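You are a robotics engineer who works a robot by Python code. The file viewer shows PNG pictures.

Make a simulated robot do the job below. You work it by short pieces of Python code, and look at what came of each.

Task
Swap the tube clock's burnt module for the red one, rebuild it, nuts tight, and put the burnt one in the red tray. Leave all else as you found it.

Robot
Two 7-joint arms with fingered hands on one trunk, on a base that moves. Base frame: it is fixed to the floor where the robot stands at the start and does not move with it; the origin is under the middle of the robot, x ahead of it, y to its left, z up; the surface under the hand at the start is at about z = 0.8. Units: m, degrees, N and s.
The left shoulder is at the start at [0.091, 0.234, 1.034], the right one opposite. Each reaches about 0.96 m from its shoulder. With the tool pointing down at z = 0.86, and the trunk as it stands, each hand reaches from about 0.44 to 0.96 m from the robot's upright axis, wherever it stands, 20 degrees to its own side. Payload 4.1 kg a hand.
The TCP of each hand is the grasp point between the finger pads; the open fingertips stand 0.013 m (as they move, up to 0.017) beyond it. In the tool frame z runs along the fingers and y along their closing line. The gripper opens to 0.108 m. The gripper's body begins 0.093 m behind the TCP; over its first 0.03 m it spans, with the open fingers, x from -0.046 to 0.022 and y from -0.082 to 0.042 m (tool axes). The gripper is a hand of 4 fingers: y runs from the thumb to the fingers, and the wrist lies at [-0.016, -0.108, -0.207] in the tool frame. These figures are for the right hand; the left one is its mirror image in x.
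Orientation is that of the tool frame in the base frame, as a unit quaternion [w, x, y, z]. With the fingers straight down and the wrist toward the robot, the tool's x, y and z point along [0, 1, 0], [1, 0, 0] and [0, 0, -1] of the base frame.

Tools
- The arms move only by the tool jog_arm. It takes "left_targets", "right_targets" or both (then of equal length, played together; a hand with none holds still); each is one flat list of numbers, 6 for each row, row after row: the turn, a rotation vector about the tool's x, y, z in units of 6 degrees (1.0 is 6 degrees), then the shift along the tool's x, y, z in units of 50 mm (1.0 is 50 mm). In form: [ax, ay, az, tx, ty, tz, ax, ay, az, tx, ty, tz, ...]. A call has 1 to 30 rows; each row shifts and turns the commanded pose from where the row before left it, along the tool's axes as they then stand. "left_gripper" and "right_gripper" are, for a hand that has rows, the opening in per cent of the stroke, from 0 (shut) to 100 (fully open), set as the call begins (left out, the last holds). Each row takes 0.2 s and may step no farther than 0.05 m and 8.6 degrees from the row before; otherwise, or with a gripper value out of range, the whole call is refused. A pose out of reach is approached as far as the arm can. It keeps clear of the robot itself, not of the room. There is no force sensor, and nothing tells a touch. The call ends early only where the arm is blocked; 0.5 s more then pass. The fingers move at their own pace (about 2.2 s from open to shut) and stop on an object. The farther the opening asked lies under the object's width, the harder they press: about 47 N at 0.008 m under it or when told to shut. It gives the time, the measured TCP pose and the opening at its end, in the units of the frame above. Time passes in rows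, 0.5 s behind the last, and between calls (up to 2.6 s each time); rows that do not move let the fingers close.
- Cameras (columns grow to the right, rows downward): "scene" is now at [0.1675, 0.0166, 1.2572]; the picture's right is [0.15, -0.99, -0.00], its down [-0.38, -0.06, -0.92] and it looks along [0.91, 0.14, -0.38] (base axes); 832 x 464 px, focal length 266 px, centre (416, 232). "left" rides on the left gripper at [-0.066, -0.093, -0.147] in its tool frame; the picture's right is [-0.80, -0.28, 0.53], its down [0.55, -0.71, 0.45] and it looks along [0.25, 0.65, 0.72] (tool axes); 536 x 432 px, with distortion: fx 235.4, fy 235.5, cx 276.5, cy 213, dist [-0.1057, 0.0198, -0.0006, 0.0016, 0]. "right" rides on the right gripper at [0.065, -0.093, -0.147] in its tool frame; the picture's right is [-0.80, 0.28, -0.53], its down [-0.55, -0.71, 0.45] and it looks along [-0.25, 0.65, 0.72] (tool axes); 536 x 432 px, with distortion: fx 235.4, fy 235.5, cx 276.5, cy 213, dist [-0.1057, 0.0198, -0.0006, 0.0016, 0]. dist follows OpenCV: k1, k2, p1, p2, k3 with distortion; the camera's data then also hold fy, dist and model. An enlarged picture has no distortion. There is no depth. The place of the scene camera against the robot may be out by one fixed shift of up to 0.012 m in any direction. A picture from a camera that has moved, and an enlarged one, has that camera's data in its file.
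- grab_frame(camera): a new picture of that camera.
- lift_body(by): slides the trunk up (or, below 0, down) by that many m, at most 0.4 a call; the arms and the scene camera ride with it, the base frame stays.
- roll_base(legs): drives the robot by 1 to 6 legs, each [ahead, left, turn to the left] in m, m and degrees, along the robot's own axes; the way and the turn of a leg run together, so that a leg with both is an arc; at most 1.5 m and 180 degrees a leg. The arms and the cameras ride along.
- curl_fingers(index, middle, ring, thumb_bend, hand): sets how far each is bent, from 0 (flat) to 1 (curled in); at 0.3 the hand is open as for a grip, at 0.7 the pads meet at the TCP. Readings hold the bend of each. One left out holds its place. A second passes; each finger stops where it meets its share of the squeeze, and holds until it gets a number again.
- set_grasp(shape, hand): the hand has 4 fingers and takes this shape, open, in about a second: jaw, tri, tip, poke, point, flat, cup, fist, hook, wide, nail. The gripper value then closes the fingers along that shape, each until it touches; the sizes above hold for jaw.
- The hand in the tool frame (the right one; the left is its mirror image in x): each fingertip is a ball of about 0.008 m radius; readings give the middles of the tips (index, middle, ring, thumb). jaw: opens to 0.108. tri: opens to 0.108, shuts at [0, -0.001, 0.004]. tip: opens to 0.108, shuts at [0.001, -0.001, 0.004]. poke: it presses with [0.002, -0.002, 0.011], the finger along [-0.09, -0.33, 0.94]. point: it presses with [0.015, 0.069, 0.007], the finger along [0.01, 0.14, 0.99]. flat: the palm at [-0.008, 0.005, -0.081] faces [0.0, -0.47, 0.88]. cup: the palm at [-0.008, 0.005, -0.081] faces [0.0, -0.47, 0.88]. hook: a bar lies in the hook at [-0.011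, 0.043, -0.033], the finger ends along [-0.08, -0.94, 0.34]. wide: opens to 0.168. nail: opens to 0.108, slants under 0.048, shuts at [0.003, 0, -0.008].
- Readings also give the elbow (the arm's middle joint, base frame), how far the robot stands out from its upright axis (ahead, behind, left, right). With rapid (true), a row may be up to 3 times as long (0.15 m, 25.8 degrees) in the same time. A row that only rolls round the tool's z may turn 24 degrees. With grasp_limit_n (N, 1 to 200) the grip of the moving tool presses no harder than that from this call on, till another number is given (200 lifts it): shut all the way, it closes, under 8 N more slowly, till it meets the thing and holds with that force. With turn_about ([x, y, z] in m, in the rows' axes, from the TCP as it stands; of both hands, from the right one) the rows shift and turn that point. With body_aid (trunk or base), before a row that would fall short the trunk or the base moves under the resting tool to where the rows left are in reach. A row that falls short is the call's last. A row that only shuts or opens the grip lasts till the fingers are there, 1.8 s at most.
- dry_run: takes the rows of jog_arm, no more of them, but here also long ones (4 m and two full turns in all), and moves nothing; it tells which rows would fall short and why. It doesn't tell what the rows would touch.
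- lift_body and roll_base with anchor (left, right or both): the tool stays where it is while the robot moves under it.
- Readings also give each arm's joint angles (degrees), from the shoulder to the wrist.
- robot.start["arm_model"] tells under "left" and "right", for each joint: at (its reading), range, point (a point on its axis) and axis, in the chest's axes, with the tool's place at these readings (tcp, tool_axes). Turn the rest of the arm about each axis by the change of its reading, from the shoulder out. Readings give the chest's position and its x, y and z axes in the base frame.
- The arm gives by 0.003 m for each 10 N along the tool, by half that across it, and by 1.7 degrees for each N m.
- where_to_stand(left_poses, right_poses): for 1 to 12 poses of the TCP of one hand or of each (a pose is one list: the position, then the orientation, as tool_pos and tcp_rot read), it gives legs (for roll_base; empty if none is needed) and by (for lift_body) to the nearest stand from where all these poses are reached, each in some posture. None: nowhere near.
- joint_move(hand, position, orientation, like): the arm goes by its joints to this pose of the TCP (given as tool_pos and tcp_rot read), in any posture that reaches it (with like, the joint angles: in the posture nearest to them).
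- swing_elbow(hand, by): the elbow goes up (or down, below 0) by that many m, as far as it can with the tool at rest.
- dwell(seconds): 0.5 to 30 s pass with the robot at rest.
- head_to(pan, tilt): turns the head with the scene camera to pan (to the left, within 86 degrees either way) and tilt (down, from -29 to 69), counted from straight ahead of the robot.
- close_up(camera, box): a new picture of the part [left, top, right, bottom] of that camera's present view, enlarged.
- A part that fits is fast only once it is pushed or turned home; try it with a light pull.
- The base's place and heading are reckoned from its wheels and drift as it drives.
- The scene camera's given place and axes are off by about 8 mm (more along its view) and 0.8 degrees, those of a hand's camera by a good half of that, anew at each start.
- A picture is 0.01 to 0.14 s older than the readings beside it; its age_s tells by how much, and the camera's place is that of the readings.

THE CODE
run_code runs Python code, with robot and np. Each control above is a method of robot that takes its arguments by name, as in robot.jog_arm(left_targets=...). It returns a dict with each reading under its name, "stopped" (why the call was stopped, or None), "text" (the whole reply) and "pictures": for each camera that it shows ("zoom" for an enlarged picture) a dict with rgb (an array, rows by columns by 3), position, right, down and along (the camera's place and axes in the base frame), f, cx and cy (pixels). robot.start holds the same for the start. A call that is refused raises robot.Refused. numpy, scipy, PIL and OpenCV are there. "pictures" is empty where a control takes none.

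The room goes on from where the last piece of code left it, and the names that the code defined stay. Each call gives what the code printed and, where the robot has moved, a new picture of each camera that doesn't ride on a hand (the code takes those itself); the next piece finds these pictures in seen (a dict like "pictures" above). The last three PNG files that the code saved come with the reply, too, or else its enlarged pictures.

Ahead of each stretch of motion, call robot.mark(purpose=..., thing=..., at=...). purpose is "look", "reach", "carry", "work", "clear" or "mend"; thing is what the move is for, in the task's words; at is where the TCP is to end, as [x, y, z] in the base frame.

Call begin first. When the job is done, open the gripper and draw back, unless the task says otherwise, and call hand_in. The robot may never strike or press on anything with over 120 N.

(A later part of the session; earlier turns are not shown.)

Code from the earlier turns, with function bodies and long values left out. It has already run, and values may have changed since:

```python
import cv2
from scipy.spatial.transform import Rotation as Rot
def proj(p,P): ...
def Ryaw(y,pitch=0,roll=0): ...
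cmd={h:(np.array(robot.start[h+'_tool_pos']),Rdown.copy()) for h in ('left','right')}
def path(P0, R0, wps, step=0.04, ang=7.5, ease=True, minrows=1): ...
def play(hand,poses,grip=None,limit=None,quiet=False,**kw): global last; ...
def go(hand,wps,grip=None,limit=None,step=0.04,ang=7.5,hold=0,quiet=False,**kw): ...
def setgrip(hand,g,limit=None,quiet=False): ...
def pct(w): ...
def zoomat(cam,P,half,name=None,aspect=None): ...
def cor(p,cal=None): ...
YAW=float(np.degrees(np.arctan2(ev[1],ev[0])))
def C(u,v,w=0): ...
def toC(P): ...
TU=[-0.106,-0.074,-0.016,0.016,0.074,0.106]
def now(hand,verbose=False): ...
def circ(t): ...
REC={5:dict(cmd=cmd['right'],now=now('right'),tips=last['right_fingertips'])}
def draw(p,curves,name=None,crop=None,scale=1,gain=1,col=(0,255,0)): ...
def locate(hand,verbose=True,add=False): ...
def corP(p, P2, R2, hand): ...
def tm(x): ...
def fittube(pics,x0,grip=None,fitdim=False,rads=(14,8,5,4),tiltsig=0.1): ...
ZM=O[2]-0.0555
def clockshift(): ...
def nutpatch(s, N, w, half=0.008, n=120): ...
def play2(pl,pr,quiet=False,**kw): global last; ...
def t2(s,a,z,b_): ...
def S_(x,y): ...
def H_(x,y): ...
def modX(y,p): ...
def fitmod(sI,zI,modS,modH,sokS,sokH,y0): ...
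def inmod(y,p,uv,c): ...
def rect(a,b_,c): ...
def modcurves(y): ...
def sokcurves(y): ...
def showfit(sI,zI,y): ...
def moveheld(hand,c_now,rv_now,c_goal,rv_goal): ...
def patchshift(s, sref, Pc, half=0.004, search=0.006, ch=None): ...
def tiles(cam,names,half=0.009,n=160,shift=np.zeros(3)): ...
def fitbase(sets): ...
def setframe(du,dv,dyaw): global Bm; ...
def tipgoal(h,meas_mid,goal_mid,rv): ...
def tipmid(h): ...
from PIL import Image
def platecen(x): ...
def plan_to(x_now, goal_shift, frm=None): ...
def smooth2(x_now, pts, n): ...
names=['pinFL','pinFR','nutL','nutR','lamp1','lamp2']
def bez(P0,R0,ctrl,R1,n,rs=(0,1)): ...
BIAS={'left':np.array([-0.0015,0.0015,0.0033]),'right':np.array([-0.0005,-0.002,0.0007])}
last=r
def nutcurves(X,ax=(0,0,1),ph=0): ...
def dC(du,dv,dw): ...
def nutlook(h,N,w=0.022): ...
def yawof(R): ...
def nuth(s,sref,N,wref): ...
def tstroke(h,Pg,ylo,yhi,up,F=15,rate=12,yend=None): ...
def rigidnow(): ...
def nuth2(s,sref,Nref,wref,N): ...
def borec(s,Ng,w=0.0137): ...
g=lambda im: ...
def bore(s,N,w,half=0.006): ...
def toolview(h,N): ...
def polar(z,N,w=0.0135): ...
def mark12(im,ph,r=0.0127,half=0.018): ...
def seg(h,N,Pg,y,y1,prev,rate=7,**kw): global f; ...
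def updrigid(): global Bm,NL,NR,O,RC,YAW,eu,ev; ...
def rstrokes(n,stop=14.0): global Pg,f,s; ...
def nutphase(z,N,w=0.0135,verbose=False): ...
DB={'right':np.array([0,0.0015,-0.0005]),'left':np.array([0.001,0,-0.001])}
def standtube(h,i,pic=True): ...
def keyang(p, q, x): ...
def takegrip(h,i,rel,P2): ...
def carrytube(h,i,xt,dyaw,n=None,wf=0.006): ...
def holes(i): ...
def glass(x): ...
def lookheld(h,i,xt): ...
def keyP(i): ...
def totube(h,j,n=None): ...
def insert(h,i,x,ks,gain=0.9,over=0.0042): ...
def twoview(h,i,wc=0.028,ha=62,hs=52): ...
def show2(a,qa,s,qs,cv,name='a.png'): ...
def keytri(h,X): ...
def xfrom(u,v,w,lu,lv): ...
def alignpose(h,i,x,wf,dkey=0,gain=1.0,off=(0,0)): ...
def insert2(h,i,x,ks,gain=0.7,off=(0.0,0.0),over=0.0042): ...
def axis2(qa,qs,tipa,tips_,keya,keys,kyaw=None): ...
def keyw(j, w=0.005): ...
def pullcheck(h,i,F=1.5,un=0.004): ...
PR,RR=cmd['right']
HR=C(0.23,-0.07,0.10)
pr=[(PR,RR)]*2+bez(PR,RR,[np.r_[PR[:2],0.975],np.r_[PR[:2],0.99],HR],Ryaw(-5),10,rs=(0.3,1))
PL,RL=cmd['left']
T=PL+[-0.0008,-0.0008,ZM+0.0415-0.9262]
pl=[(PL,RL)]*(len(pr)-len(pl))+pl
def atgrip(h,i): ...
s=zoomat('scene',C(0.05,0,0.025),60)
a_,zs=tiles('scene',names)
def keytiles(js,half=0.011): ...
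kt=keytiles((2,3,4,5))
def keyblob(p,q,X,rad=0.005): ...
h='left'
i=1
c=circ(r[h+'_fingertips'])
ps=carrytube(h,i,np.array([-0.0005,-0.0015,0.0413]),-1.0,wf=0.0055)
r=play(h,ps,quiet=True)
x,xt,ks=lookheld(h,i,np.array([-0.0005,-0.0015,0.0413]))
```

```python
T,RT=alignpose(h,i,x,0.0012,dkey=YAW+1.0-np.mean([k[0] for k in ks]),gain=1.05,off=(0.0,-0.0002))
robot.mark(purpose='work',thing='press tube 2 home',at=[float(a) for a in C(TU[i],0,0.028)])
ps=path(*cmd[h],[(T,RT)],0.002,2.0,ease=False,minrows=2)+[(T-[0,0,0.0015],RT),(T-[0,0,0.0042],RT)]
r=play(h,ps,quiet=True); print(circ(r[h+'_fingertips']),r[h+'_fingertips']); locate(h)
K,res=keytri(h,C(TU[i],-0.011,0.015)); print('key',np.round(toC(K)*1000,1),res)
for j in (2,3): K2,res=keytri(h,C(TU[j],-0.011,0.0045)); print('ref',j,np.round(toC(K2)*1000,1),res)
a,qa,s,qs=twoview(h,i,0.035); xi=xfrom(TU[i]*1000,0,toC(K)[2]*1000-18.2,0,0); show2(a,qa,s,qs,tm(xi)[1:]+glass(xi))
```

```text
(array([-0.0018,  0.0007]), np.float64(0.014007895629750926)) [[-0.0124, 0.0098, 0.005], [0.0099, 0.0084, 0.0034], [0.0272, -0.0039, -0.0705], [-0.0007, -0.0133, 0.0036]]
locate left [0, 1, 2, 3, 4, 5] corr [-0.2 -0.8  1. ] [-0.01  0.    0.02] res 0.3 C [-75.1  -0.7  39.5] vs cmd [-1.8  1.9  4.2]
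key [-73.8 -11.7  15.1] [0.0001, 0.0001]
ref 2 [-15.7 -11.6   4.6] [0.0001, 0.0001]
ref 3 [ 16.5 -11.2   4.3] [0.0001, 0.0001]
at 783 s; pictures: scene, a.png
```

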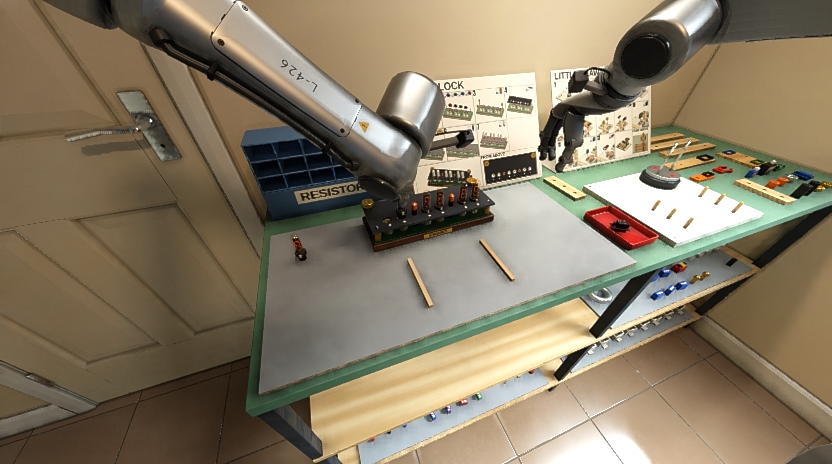

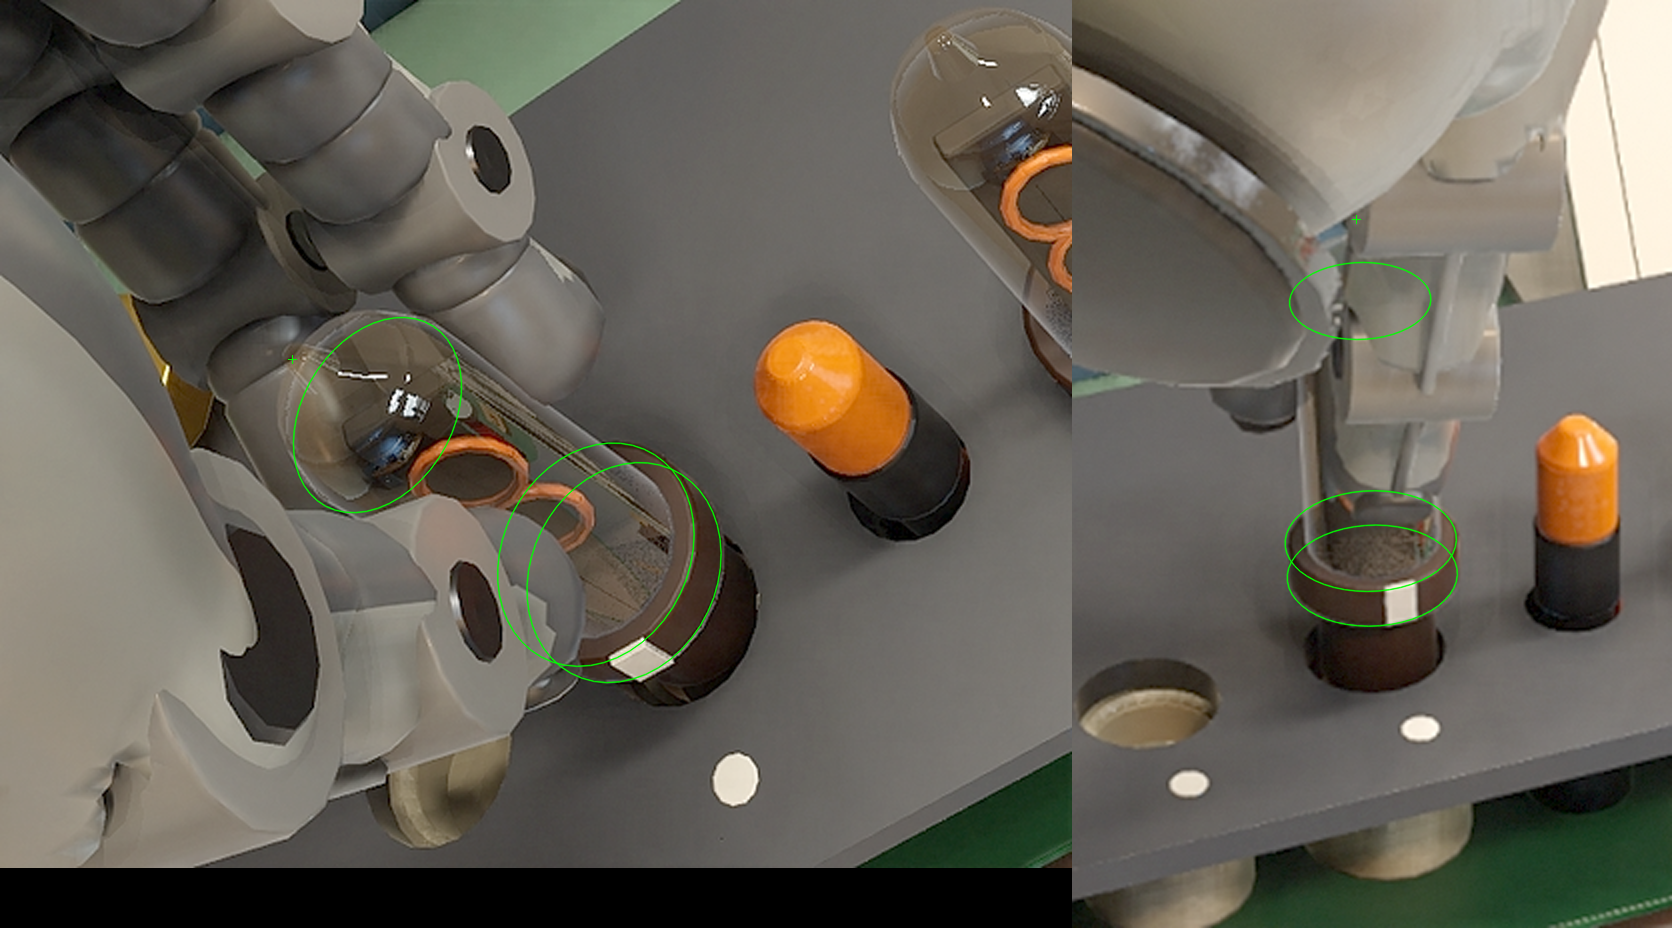

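```python
def finish(h,i,K,ref=(0.0004,-0.0114,0.0044),over=0.0042):
    k=toC(K); d=np.clip([TU[i]+ref[0]-k[0],ref[1]-k[1]],-0.0015,0.0015)*1000; depth=(k[2]-ref[2])*1000
    P,R=cmd[h]; P=P+dC(d[0],d[1],0)
    go(h,[(P+dC(0,0,-1),R,0.002),(P+dC(0,0,-(depth-4.5)),R,0.0025)],quiet=True)
    K,res=keytri(h,C(TU[i],-0.011,0.0095)); print('entering',np.round(toC(K)*1000,1),res,circ(last[h+'_fingertips']))
    if not 0.007<toC(K)[2]<0.0103: return False
    go(h,[(P+dC(0,0,-depth-over*1000),R)],step=0.003,quiet=True)
    K,res=keytri(h,C(TU[i],-0.011,0.0045)); print('pressed',np.round(toC(K)*1000,1),res,circ(last[h+'_fingertips'])); locate(h)
    return toC(K)[2]<0.0052
ok=finish(h,i,K)
if ok: sh,s0,s1,z=pullcheck(h,i)
a,qa,s,qs=twoview(h,i,0.028); xi=xfrom(TU[i]*1000,0,-14,0,0); show2(a,qa,s,qs,tm(xi)[1:]+glass(xi))
```

```text
entering [-73.7 -11.5  10.8] [0.0002, 0.0002] (array([-0.002 ,  0.0008]), np.float64(0.014154714459725095))
at 784 s; pictures: scene, a.png
```

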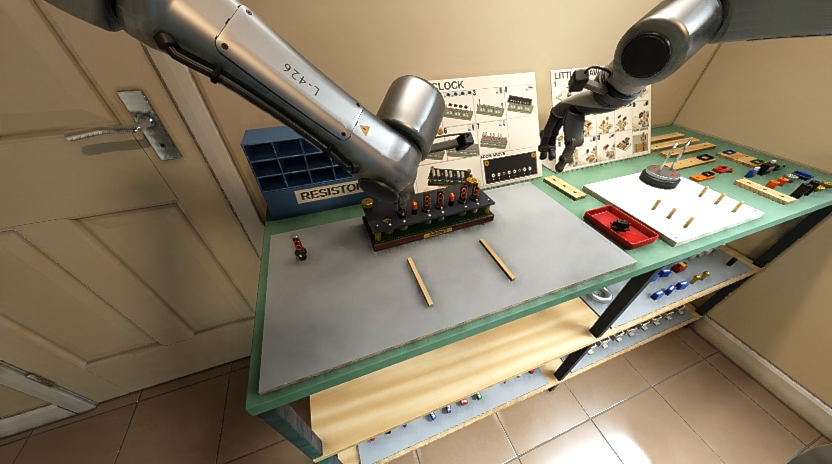

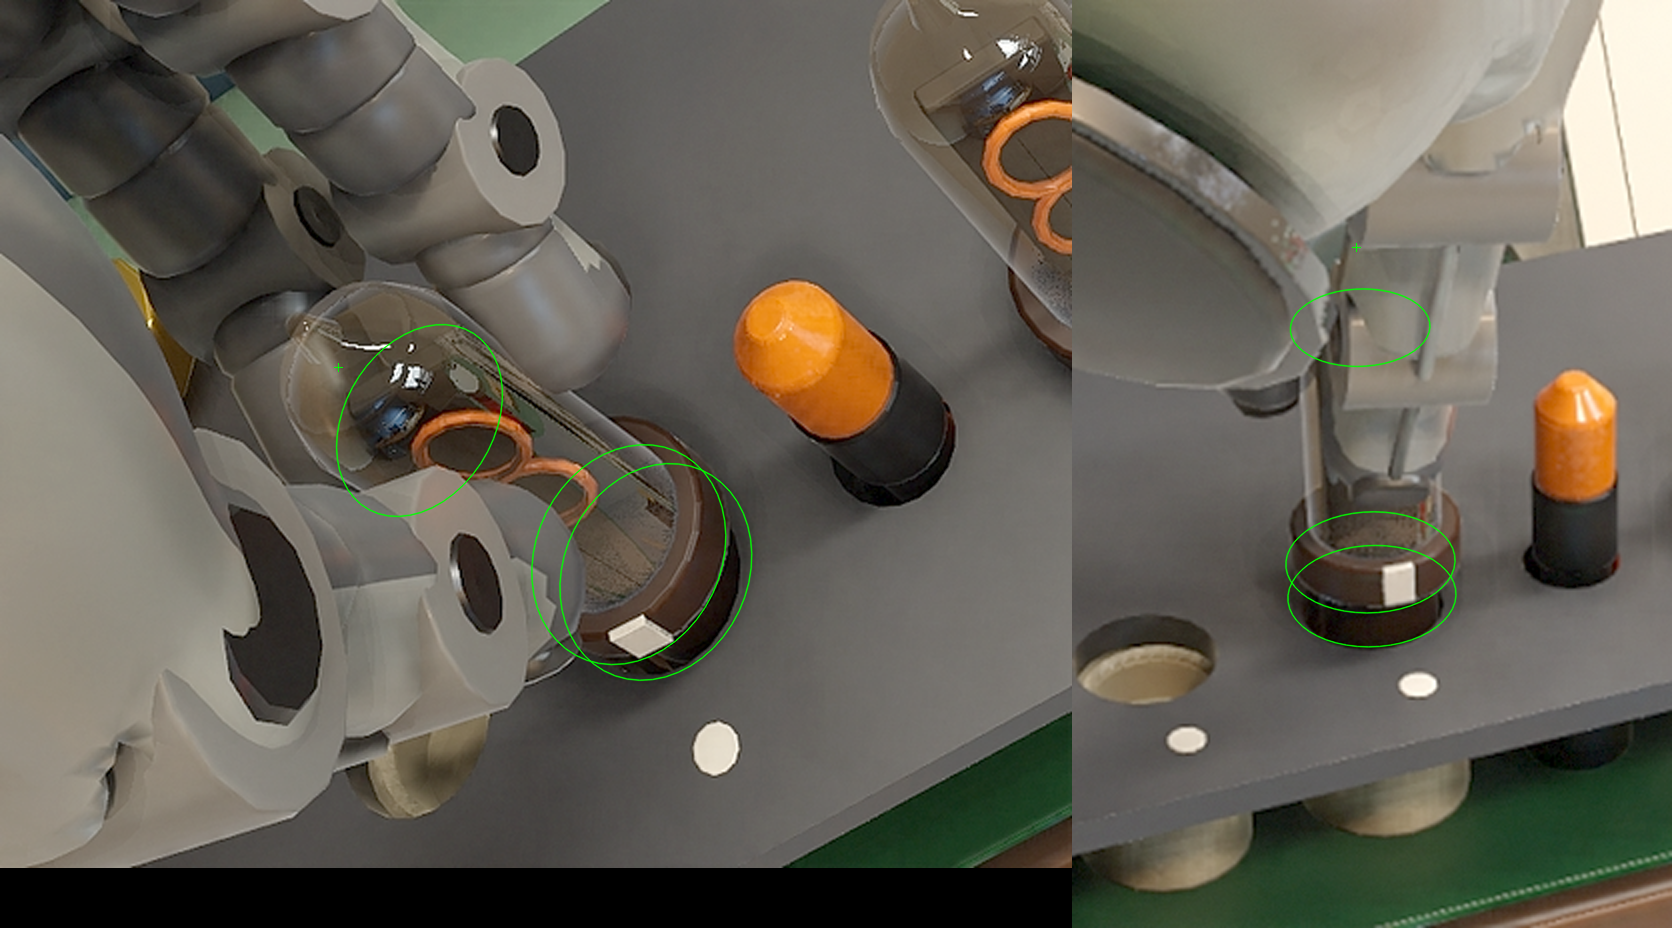

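```python
locate(h); P,R=cmd[h]
go(h,[(P+dC(0,0,-3),R)],step=0.0015,quiet=True)
K,res=keytri(h,C(TU[i],-0.011,0.008)); print('entering',np.round(toC(K)*1000,1),res,circ(last[h+'_fingertips'])); locate(h)
if toC(K)[2]<0.0092:
    d=toC(K)[2]*1000-4.4; P,R=cmd[h]
    go(h,[(P+dC(0,0,-d-4.0),R)],step=0.003,quiet=True)
    K,res=keytri(h,C(TU[i],-0.011,0.0045)); print('pressed',np.round(toC(K)*1000,1),res,circ(last[h+'_fingertips'])); locate(h)
    if toC(K)[2]<0.0052: sh,s0,s1,z=pullcheck(h,i,un=0.0045)
a,qa,s,qs=twoview(h,i,0.028); xi=xfrom(TU[i]*1000,0,-14,0,0); show2(a,qa,s,qs,tm(xi)[1:]+glass(xi))
```

```text
locate left [0, 1, 2, 3, 4, 5] corr [-0.6  1.1  0.8] [ 0.07  0.02 -0.08] res 0.3 C [-75.3  -0.5  34.4] vs cmd [-1.9  2.2  5.3]
entering [-75.6 -11.2   5.7] [0.0003, 0.0003] (array([-0.0028, -0.0003]), np.float64(0.014520065029454216))
locate left [0, 1, 2, 3, 4, 5] corr [-0.6  0.2  1. ] [ 0.05  0.02 -0.1 ] res 0.4 C [-74.6  -0.3  30.2] vs cmd [-1.6  1.6  4.1]
pressed [-76.7 -11.2   4.7] [0.0002, 0.0002] (array([-0.0036,  0.0002]), np.float64(0.014077957525134641))
locate left [0, 1, 2, 3, 4, 5] corr [-0.1 -0.   1. ] [ 0.    0.01 -0.04] res 0.2 C [-76.1  -0.9  27.9] vs cmd [-2.5  2.9  7. ]
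pull: tube rose (0.0, -0.7, 0.99) grip [-0.8 -0.1] 15.2 TCP w 33.7
at 788 s; pictures: scene, a.png
```

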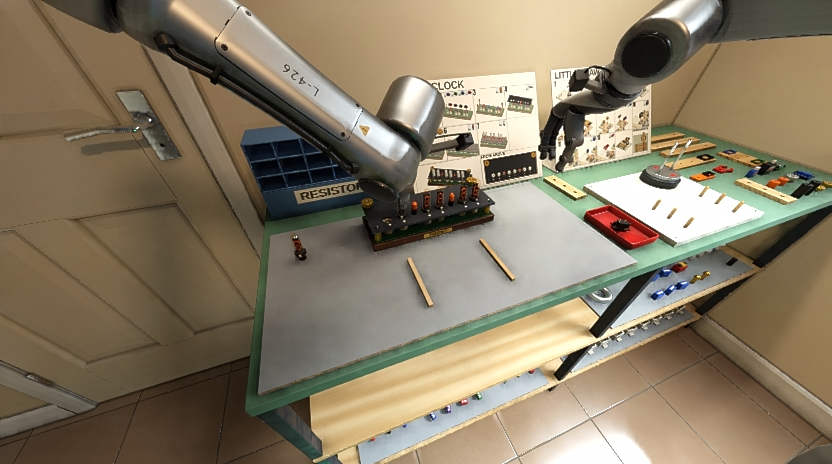

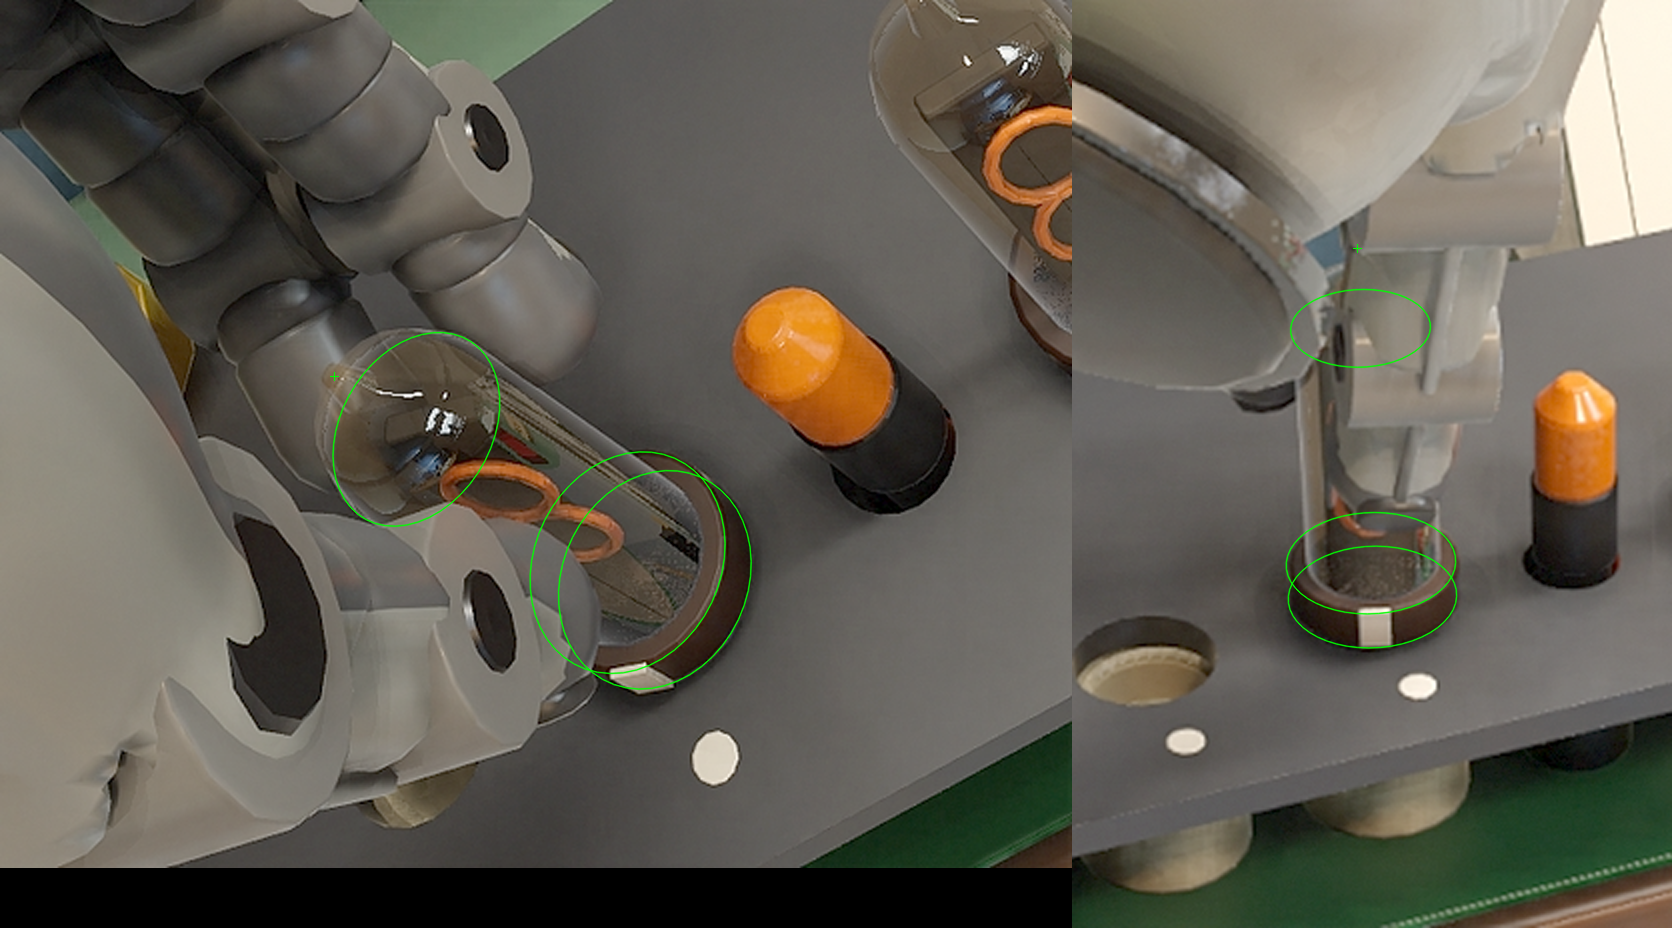

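```python
def seatkey(h,j):
    P2,R2=locate(h,verbose=False); xi=xfrom(TU[j]*1000,0,-13.8,0,0); a=zoomat(h,keyP(j),44); s=zoomat('scene',keyP(j),25)
    k1,k2=keyang(a,corP(a,P2,R2,h),xi),keyang(s,cor(s),xi); return round(k1[0]-YAW,1),round(k2[0]-YAW,1)
print('before',seatkey(h,1),'refs',seatkey(h,2),seatkey(h,3))
robot.mark(purpose='mend',thing='turn tube 2 key to its dot',at=[float(a) for a in C(TU[i],0,0.033)])
r=setgrip(h,0,limit=13,quiet=True); print(circ(r[h+'_fingertips'])); k=seatkey(h,1); print('gripped',k)
dk=-np.mean(k)+1.0; P,R=cmd[h]; c=C(TU[i],0,0.03)-np.array([-0.0020,0.0018,0.004])
def turnabout(P,R,c,deg):
    dR=Rot.from_euler('z',deg,degrees=True).as_matrix(); return c+dR@(P-c),dR@R
ps=[turnabout(P,R,c,dk*t) for t in (0.15,0.45,0.75,0.92,1.0)]
r=play(h,ps,quiet=True); print(circ(r[h+'_fingertips'])); print('turned',seatkey(h,1)); locate(h); clockshift()
a,qa,s,qs=twoview(h,i,0.028); xi=xfrom(TU[i]*1000,0,-14,0,0); show2(a,qa,s,qs,tm(xi)[1:]+glass(xi))
```

```text
before (-15.4, -16.0) refs (2.0, 1.5) (1.3, 1.0)
(array([-0.0009, -0.0001]), np.float64(0.014340210184810478))
gripped (-14.9, -16.0)
(array([-0.0007,  0.0006]), np.float64(0.013719280068950053))
turned (-14.0, -15.9)
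locate left [0, 1, 2, 3, 4] corr [ 0.1 -0.1  1.5] [0.01 0.01 0.  ] res 0.3 C [-74.7  -0.4  34.1] vs cmd [-1.5  2.   3.2]
clock dots shift uv [(0, [0.2, -0.1]), (1, [0.2, -0.0]), (2, [0.1, -0.1]), (3, [0.1, -0.0]), (4, [0.0, 0.0]), (5, [0.0, 0.1])]
at 790 s; pictures: scene, a.png
```

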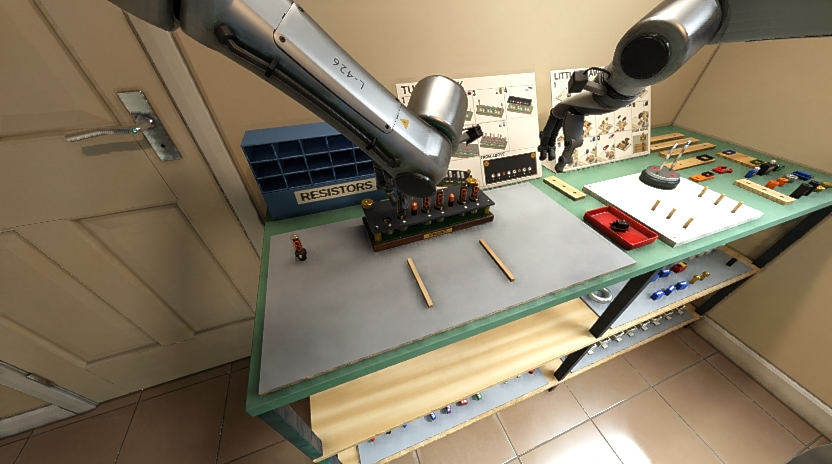

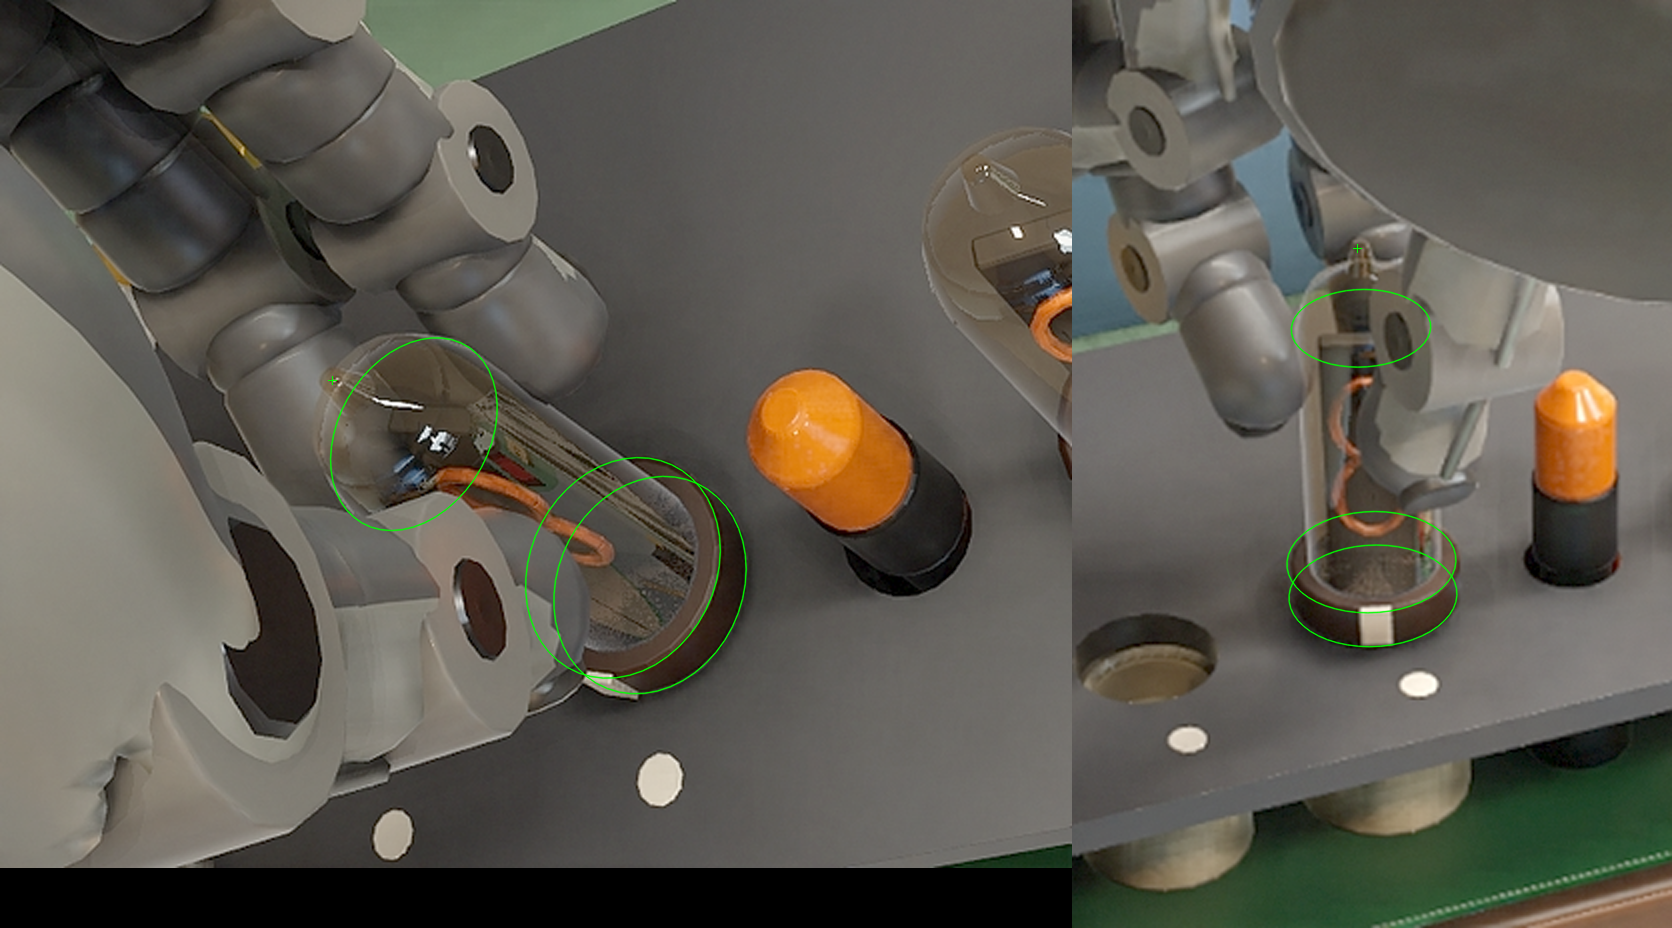

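```python
P,R=cmd[h]
r=play(h,[(P,R),(P+dC(0,0,2),R),(P+dC(0,0,4),R),(P+dC(0,0,5),R)],grip=0,limit=18,quiet=True); print(circ(r[h+'_fingertips']),r[h+'_fingertips']); P2,R2=locate(h)
def keynow(h,j,w):
    P2,R2=locate(h,verbose=False); xi=xfrom(TU[j]*1000,0,w,0,0); X=C(TU[j],-0.012,(w+18)/1000); a=zoomat(h,X,44); s=zoomat('scene',X,25)
    k1,k2=keyang(a,corP(a,P2,R2,h),xi),keyang(s,cor(s),xi); return round(k1[0]-YAW,1),round(k2[0]-YAW,1)
print(keyw(1,0.008),keynow(h,1,-10))
a,qa,s,qs=twoview(h,i,0.03); xi=xfrom(TU[i]*1000,0,-10,0,0); show2(a,qa,s,qs,tm(xi)[1:]+glass(xi))
```

```text
(array([-0.0029,  0.0017]), np.float64(0.013794753999112466)) [[-0.0118, 0.0122, 0.0063], [0.0097, 0.0074, 0.0033], [0.0273, -0.0037, -0.0703], [-0.0012, -0.012, 0.0008]]
locate left [0, 1, 2, 3, 4] corr [ 0.5 -0.5  1.4] [-0.01 -0.    0.01] res 0.2 C [-75.1   0.2  39.9] vs cmd [-1.   2.4  4. ]
(np.float64(12.51), -11.6) (-13.6, 44.9)
at 792 s; pictures: scene, a.png
```

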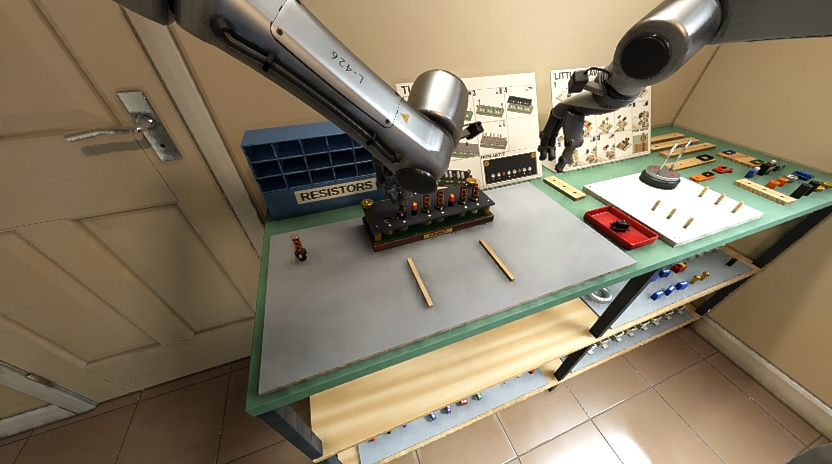

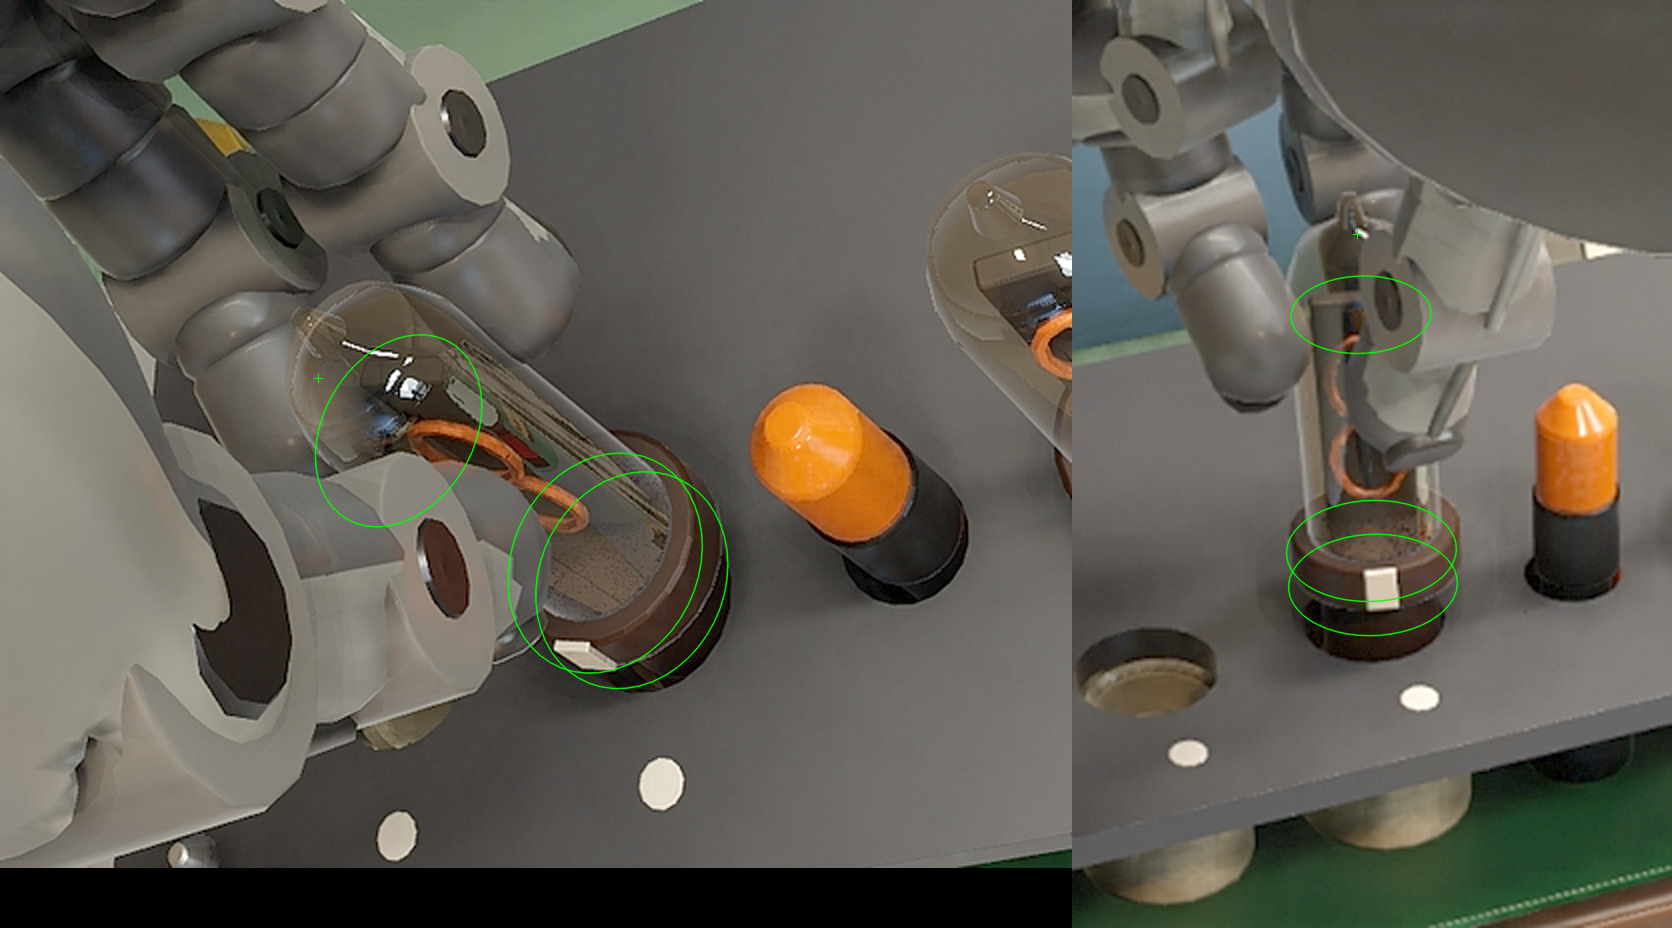

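```python
x=axis2(qa,qs,(151.5,156.5),(405,96),(292.5,328),(420.5,294.5),kyaw=YAW-13)
assert np.linalg.norm(toC(x[:3])[:2]-[TU[i],0])<0.003
wf=toC(x[:3])[2]
T,RT=alignpose(h,i,x,wf,dkey=15,gain=0.8,off=(0.0,0.0))
ps=path(*cmd[h],[(T,RT)],0.002,5.5,ease=False)+[(T-[0,0,0.0015],RT),(T-[0,0,0.004],RT)]
r=play(h,ps,quiet=True); print(circ(r[h+'_fingertips']),r[h+'_fingertips']); locate(h)
K,res=keytri(h,C(TU[i],-0.011,0.009)); print('key',np.round(toC(K)*1000,1),res,keyw(1,toC(K)[2]),keynow(h,1,toC(K)[2]*1000-18.2))
a,qa,s,qs=twoview(h,i,0.03); xi=xfrom(TU[i]*1000,0,toC(K)[2]*1000-18.2,0,0); show2(a,qa,s,qs,tm(xi)[1:]+glass(xi))
```

```text
tip [-73.3   4.6  63.4] [0.0, 0.0] key [-76.   -9.8  11.4] [0.0001, 0.0001] len 70.8 foot [-73.6  -0.   -7.3] lean [0.2 3.7]
(array([-0.0022,  0.0019]), np.float64(0.014031617491102334)) [[-0.0118, 0.0122, 0.0063], [0.0104, 0.008, 0.0034], [0.0273, -0.0037, -0.0703], [-0.0005, -0.012, 0.0038]]
locate left [1, 2, 3, 4] corr [ 0.5 -1.3  1.6] [-0.03 -0.   -0.03] res 0.1 C [-73.6  -2.7  35.8] vs cmd [-1.3  1.4  4.1]
key [-73.9 -11.5   7.7] [0.0011, 0.0011] (np.float64(6.48), 4.3) (6.0, 3.7)
at 793 s; pictures: scene, a.png
```

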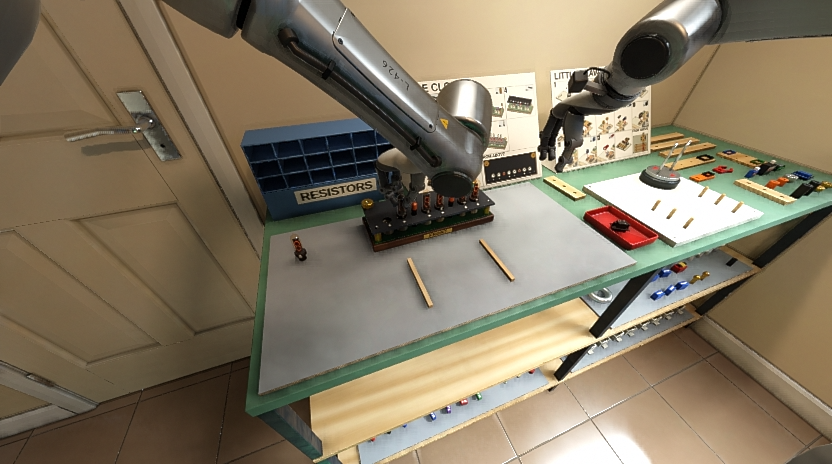

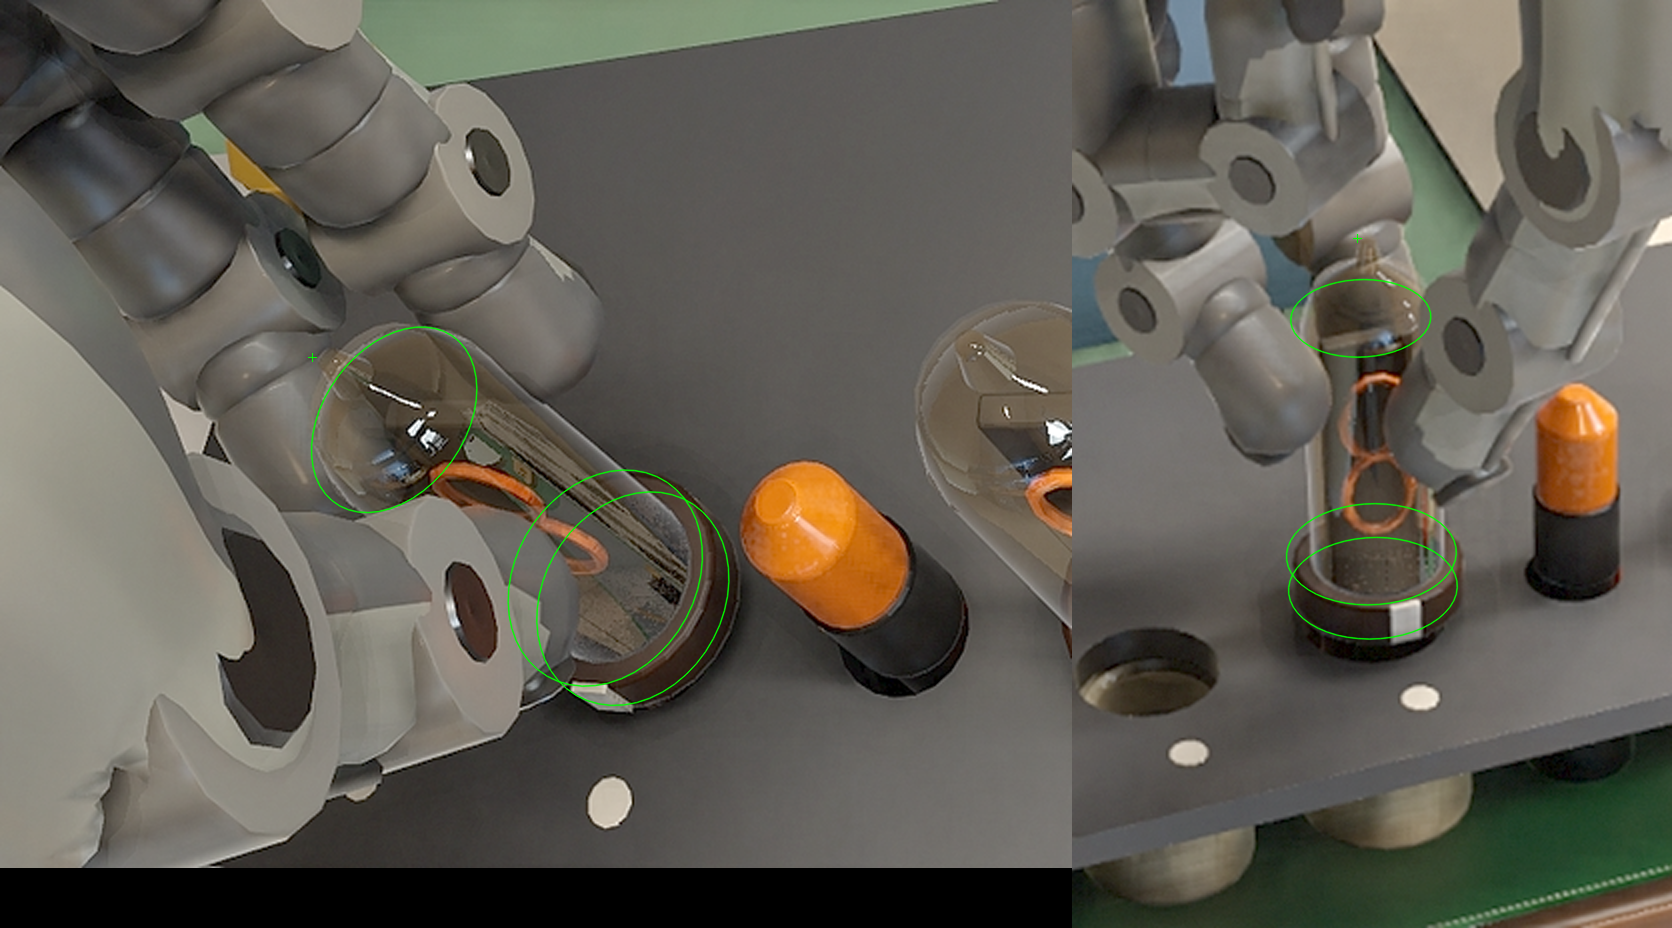

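```python
robot.mark(purpose='work',thing='press tube 2 home',at=[float(a) for a in C(TU[i],0,0.033)])
P,R=cmd[h]; r=go(h,[(P+dC(-0.5,0.3,-2.3-4.3),R)],step=0.0025,quiet=True); print(circ(r[h+'_fingertips'])); locate(h)
print('pressed',keyw(1),seatkey(h,1))
if keyw(1)[0]<5.0: sh,s0,s1,z=pullcheck(h,i,un=0.0045)
print('after',keyw(1),seatkey(h,1),[keyw(j) for j in (2,3)])
Image.fromarray(keytiles((1,2,3))).resize((1080,360)).save('a.png')
```

```text
(array([-0.0022,  0.002 ]), np.float64(0.01411096743607375))
locate left [1, 2, 3, 4] corr [ 2.3 -0.5  1.8] [ 0.   -0.   -0.03] res 0.2 C [-74.8  -2.9  33.1] vs cmd [-2.  2.  8.]
pressed (np.float64(4.26), 2.3) (0.7, 1.7)
pull: tube rose (0.0, 0.12, 0.99) grip [-0.7  0.4] 15.1 TCP w 37.9
after (np.float64(4.25), 2.7) (0.8, 2.3) [(np.float64(4.29), 2.7), (np.float64(4.37), 2.6)]
at 796 s; pictures: scene, a.png
```

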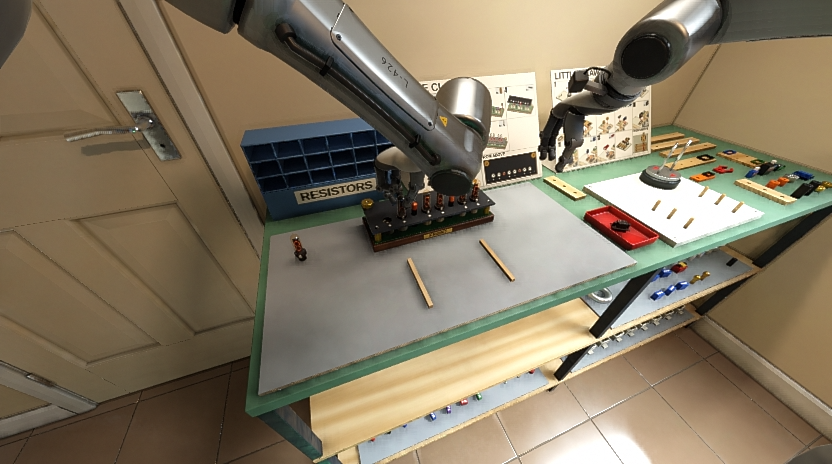

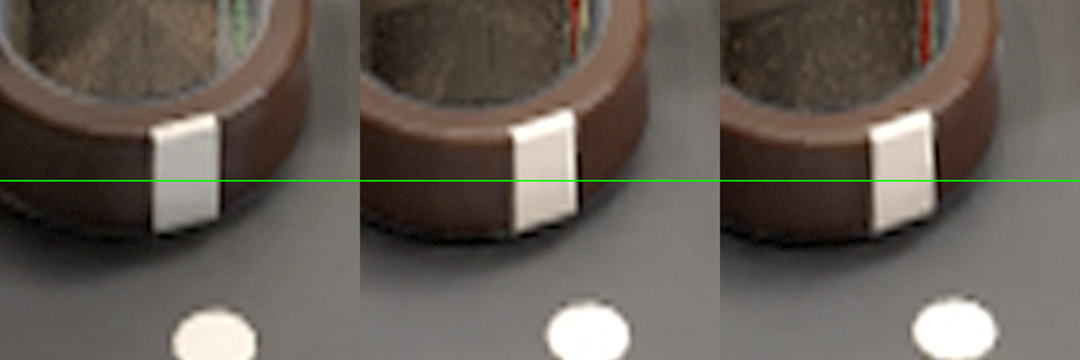

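```python
i=0; DB['left']=np.array([-0.0005,-0.002,0])
ps=totube(h,i)
robot.mark(purpose='reach',thing='tube 1',at=[float(a) for a in REC[i]['park'][0]])
play(h,ps,grip=pct(0.035),limit=20,quiet=True)
x,P2,pp=standtube(h,i); print('key',keyang(pp[2],pp[3],x),keyang(pp[0],pp[1],x)); print(keyw(1))
a,qa=pp[0],pp[1]
xh,_,n_,res=fittube([(a,qa)],x,rads=(8,5,4),tiltsig=0.002); o=qa['position']; Xh=o+(xh[:3]-o)*(ZM-o[2])/(xh[2]-o[2]); print('hand only',np.round((Xh-P2)*1000,1),n_)
```

```text
[[-72, -1, 35], [-72, -1, 35], [-72, -1, 46], [-75, -1, 68], [-92, -1, 89], [-119, 0, 96], [-147, 1, 96], [-175, 2, 94], [-202, 3, 89], [-229, 4, 82], [-255, 4, 72], [-276, 5, 61], [-287, 5, 48], [-289, 6, 40]]
tube 0 foot [0.5691 0.1648 0.817 ] vs park cmd [-0.3  1.8 -1.2] rel TCP [   2.2    3.4 -101.3] TCP-cmd [-1.9  0.4  4.3] [57, 89] 0.49
key (9.3, 96) (10.6, 100)
(np.float64(4.26), 2.5)
hand only [   1.8    2.7 -100.1] [60]
at 801 s; pictures: scene, a.png
```

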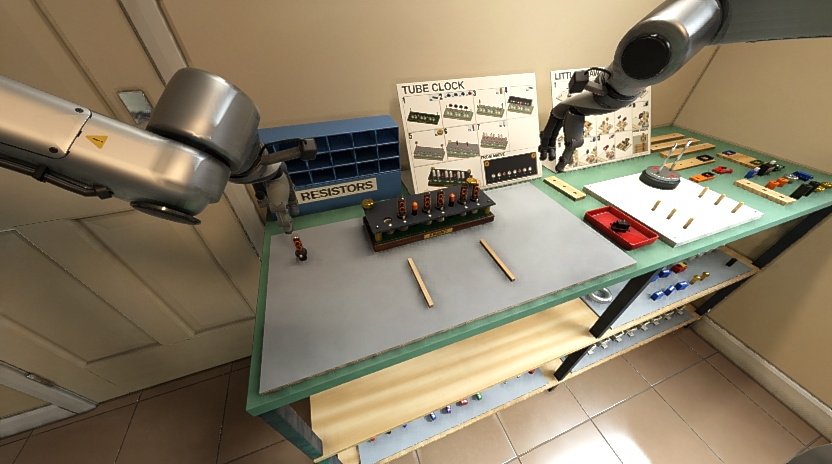

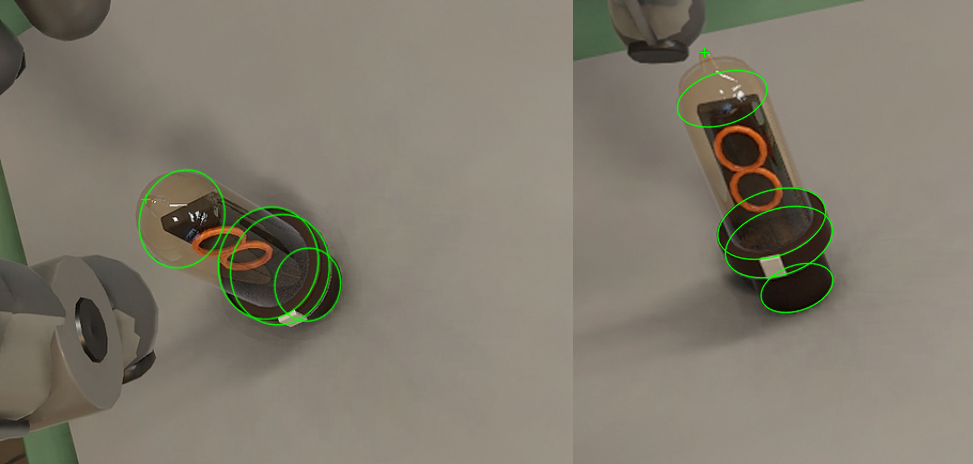

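```python
P,R=cmd[h]; T=P+[0.0012,0.0018,ZM+0.0415-P2[2]]
go(h,[(np.r_[T[:2],P[2]-0.012],R,0.012),(T,R,0.016)],quiet=True)
r=setgrip(h,0,limit=17,quiet=True); c=circ(r[h+'_fingertips']); print('grip',np.round(c[0]*1000,1),round(c[1]*1000,1),r[h+'_fingertips'])
assert 0.0128<c[1]<0.016 and abs(c[0][0])<0.003
updrigid()
BIAS['left']=np.array([-0.0019,0.0018,0.0042])
ps=carrytube(h,i,np.array([0.0,-0.002,0.042]),3.0,wf=0.0055)
robot.mark(purpose='carry',thing='tube 1',at=[float(a) for a in C(TU[i],0,0.027)])
r=play(h,ps,quiet=True); print(circ(r[h+'_fingertips']))
x,xt,ks=lookheld(h,i,np.array([0.0,-0.002,0.042]))
```

```text
grip [1.3 1.3] 13.9 [[-0.009, 0.0107, 0.0039], [0.0095, 0.0125, 0.0032], [0.0269, -0.0079, -0.0666], [0.0002, -0.0126, 0.0033]]
clock moved [ 0.11 -0.15  0.  ] 0.0
[[-293, 4, -45], [-292, 4, -21], [-289, 3, 7], [-278, 2, 34], [-257, 0, 53], [-230, -2, 64], [-201, -4, 69], [-173, -5, 70], [-144, -6, 66], [-118, -4, 53], [-107, -1, 31], [-106, 0, 14], [-106, 0, 5]]
(array([0.0017, 0.0021]), np.float64(0.013748486691414092))
locate left [0, 1, 2, 3, 4] corr [ 0.3 -1.8  0.7] [-0.    0.   -0.07] res 0.2 C [-106.2    1.8   47.6] vs cmd [-2.1  1.8  4.3]
tube foot [ 0.6093 -0.0162  0.8794] C [-107.4    2.9    5.8] lean uv [-0.7  1. ] tool [ 1.2  1.1 41.8] [56, 78] 0.45
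key ((18.2, 123), (17.1, 163)) YAW 13.8
at 807 s; pictures: scene, a.png
```

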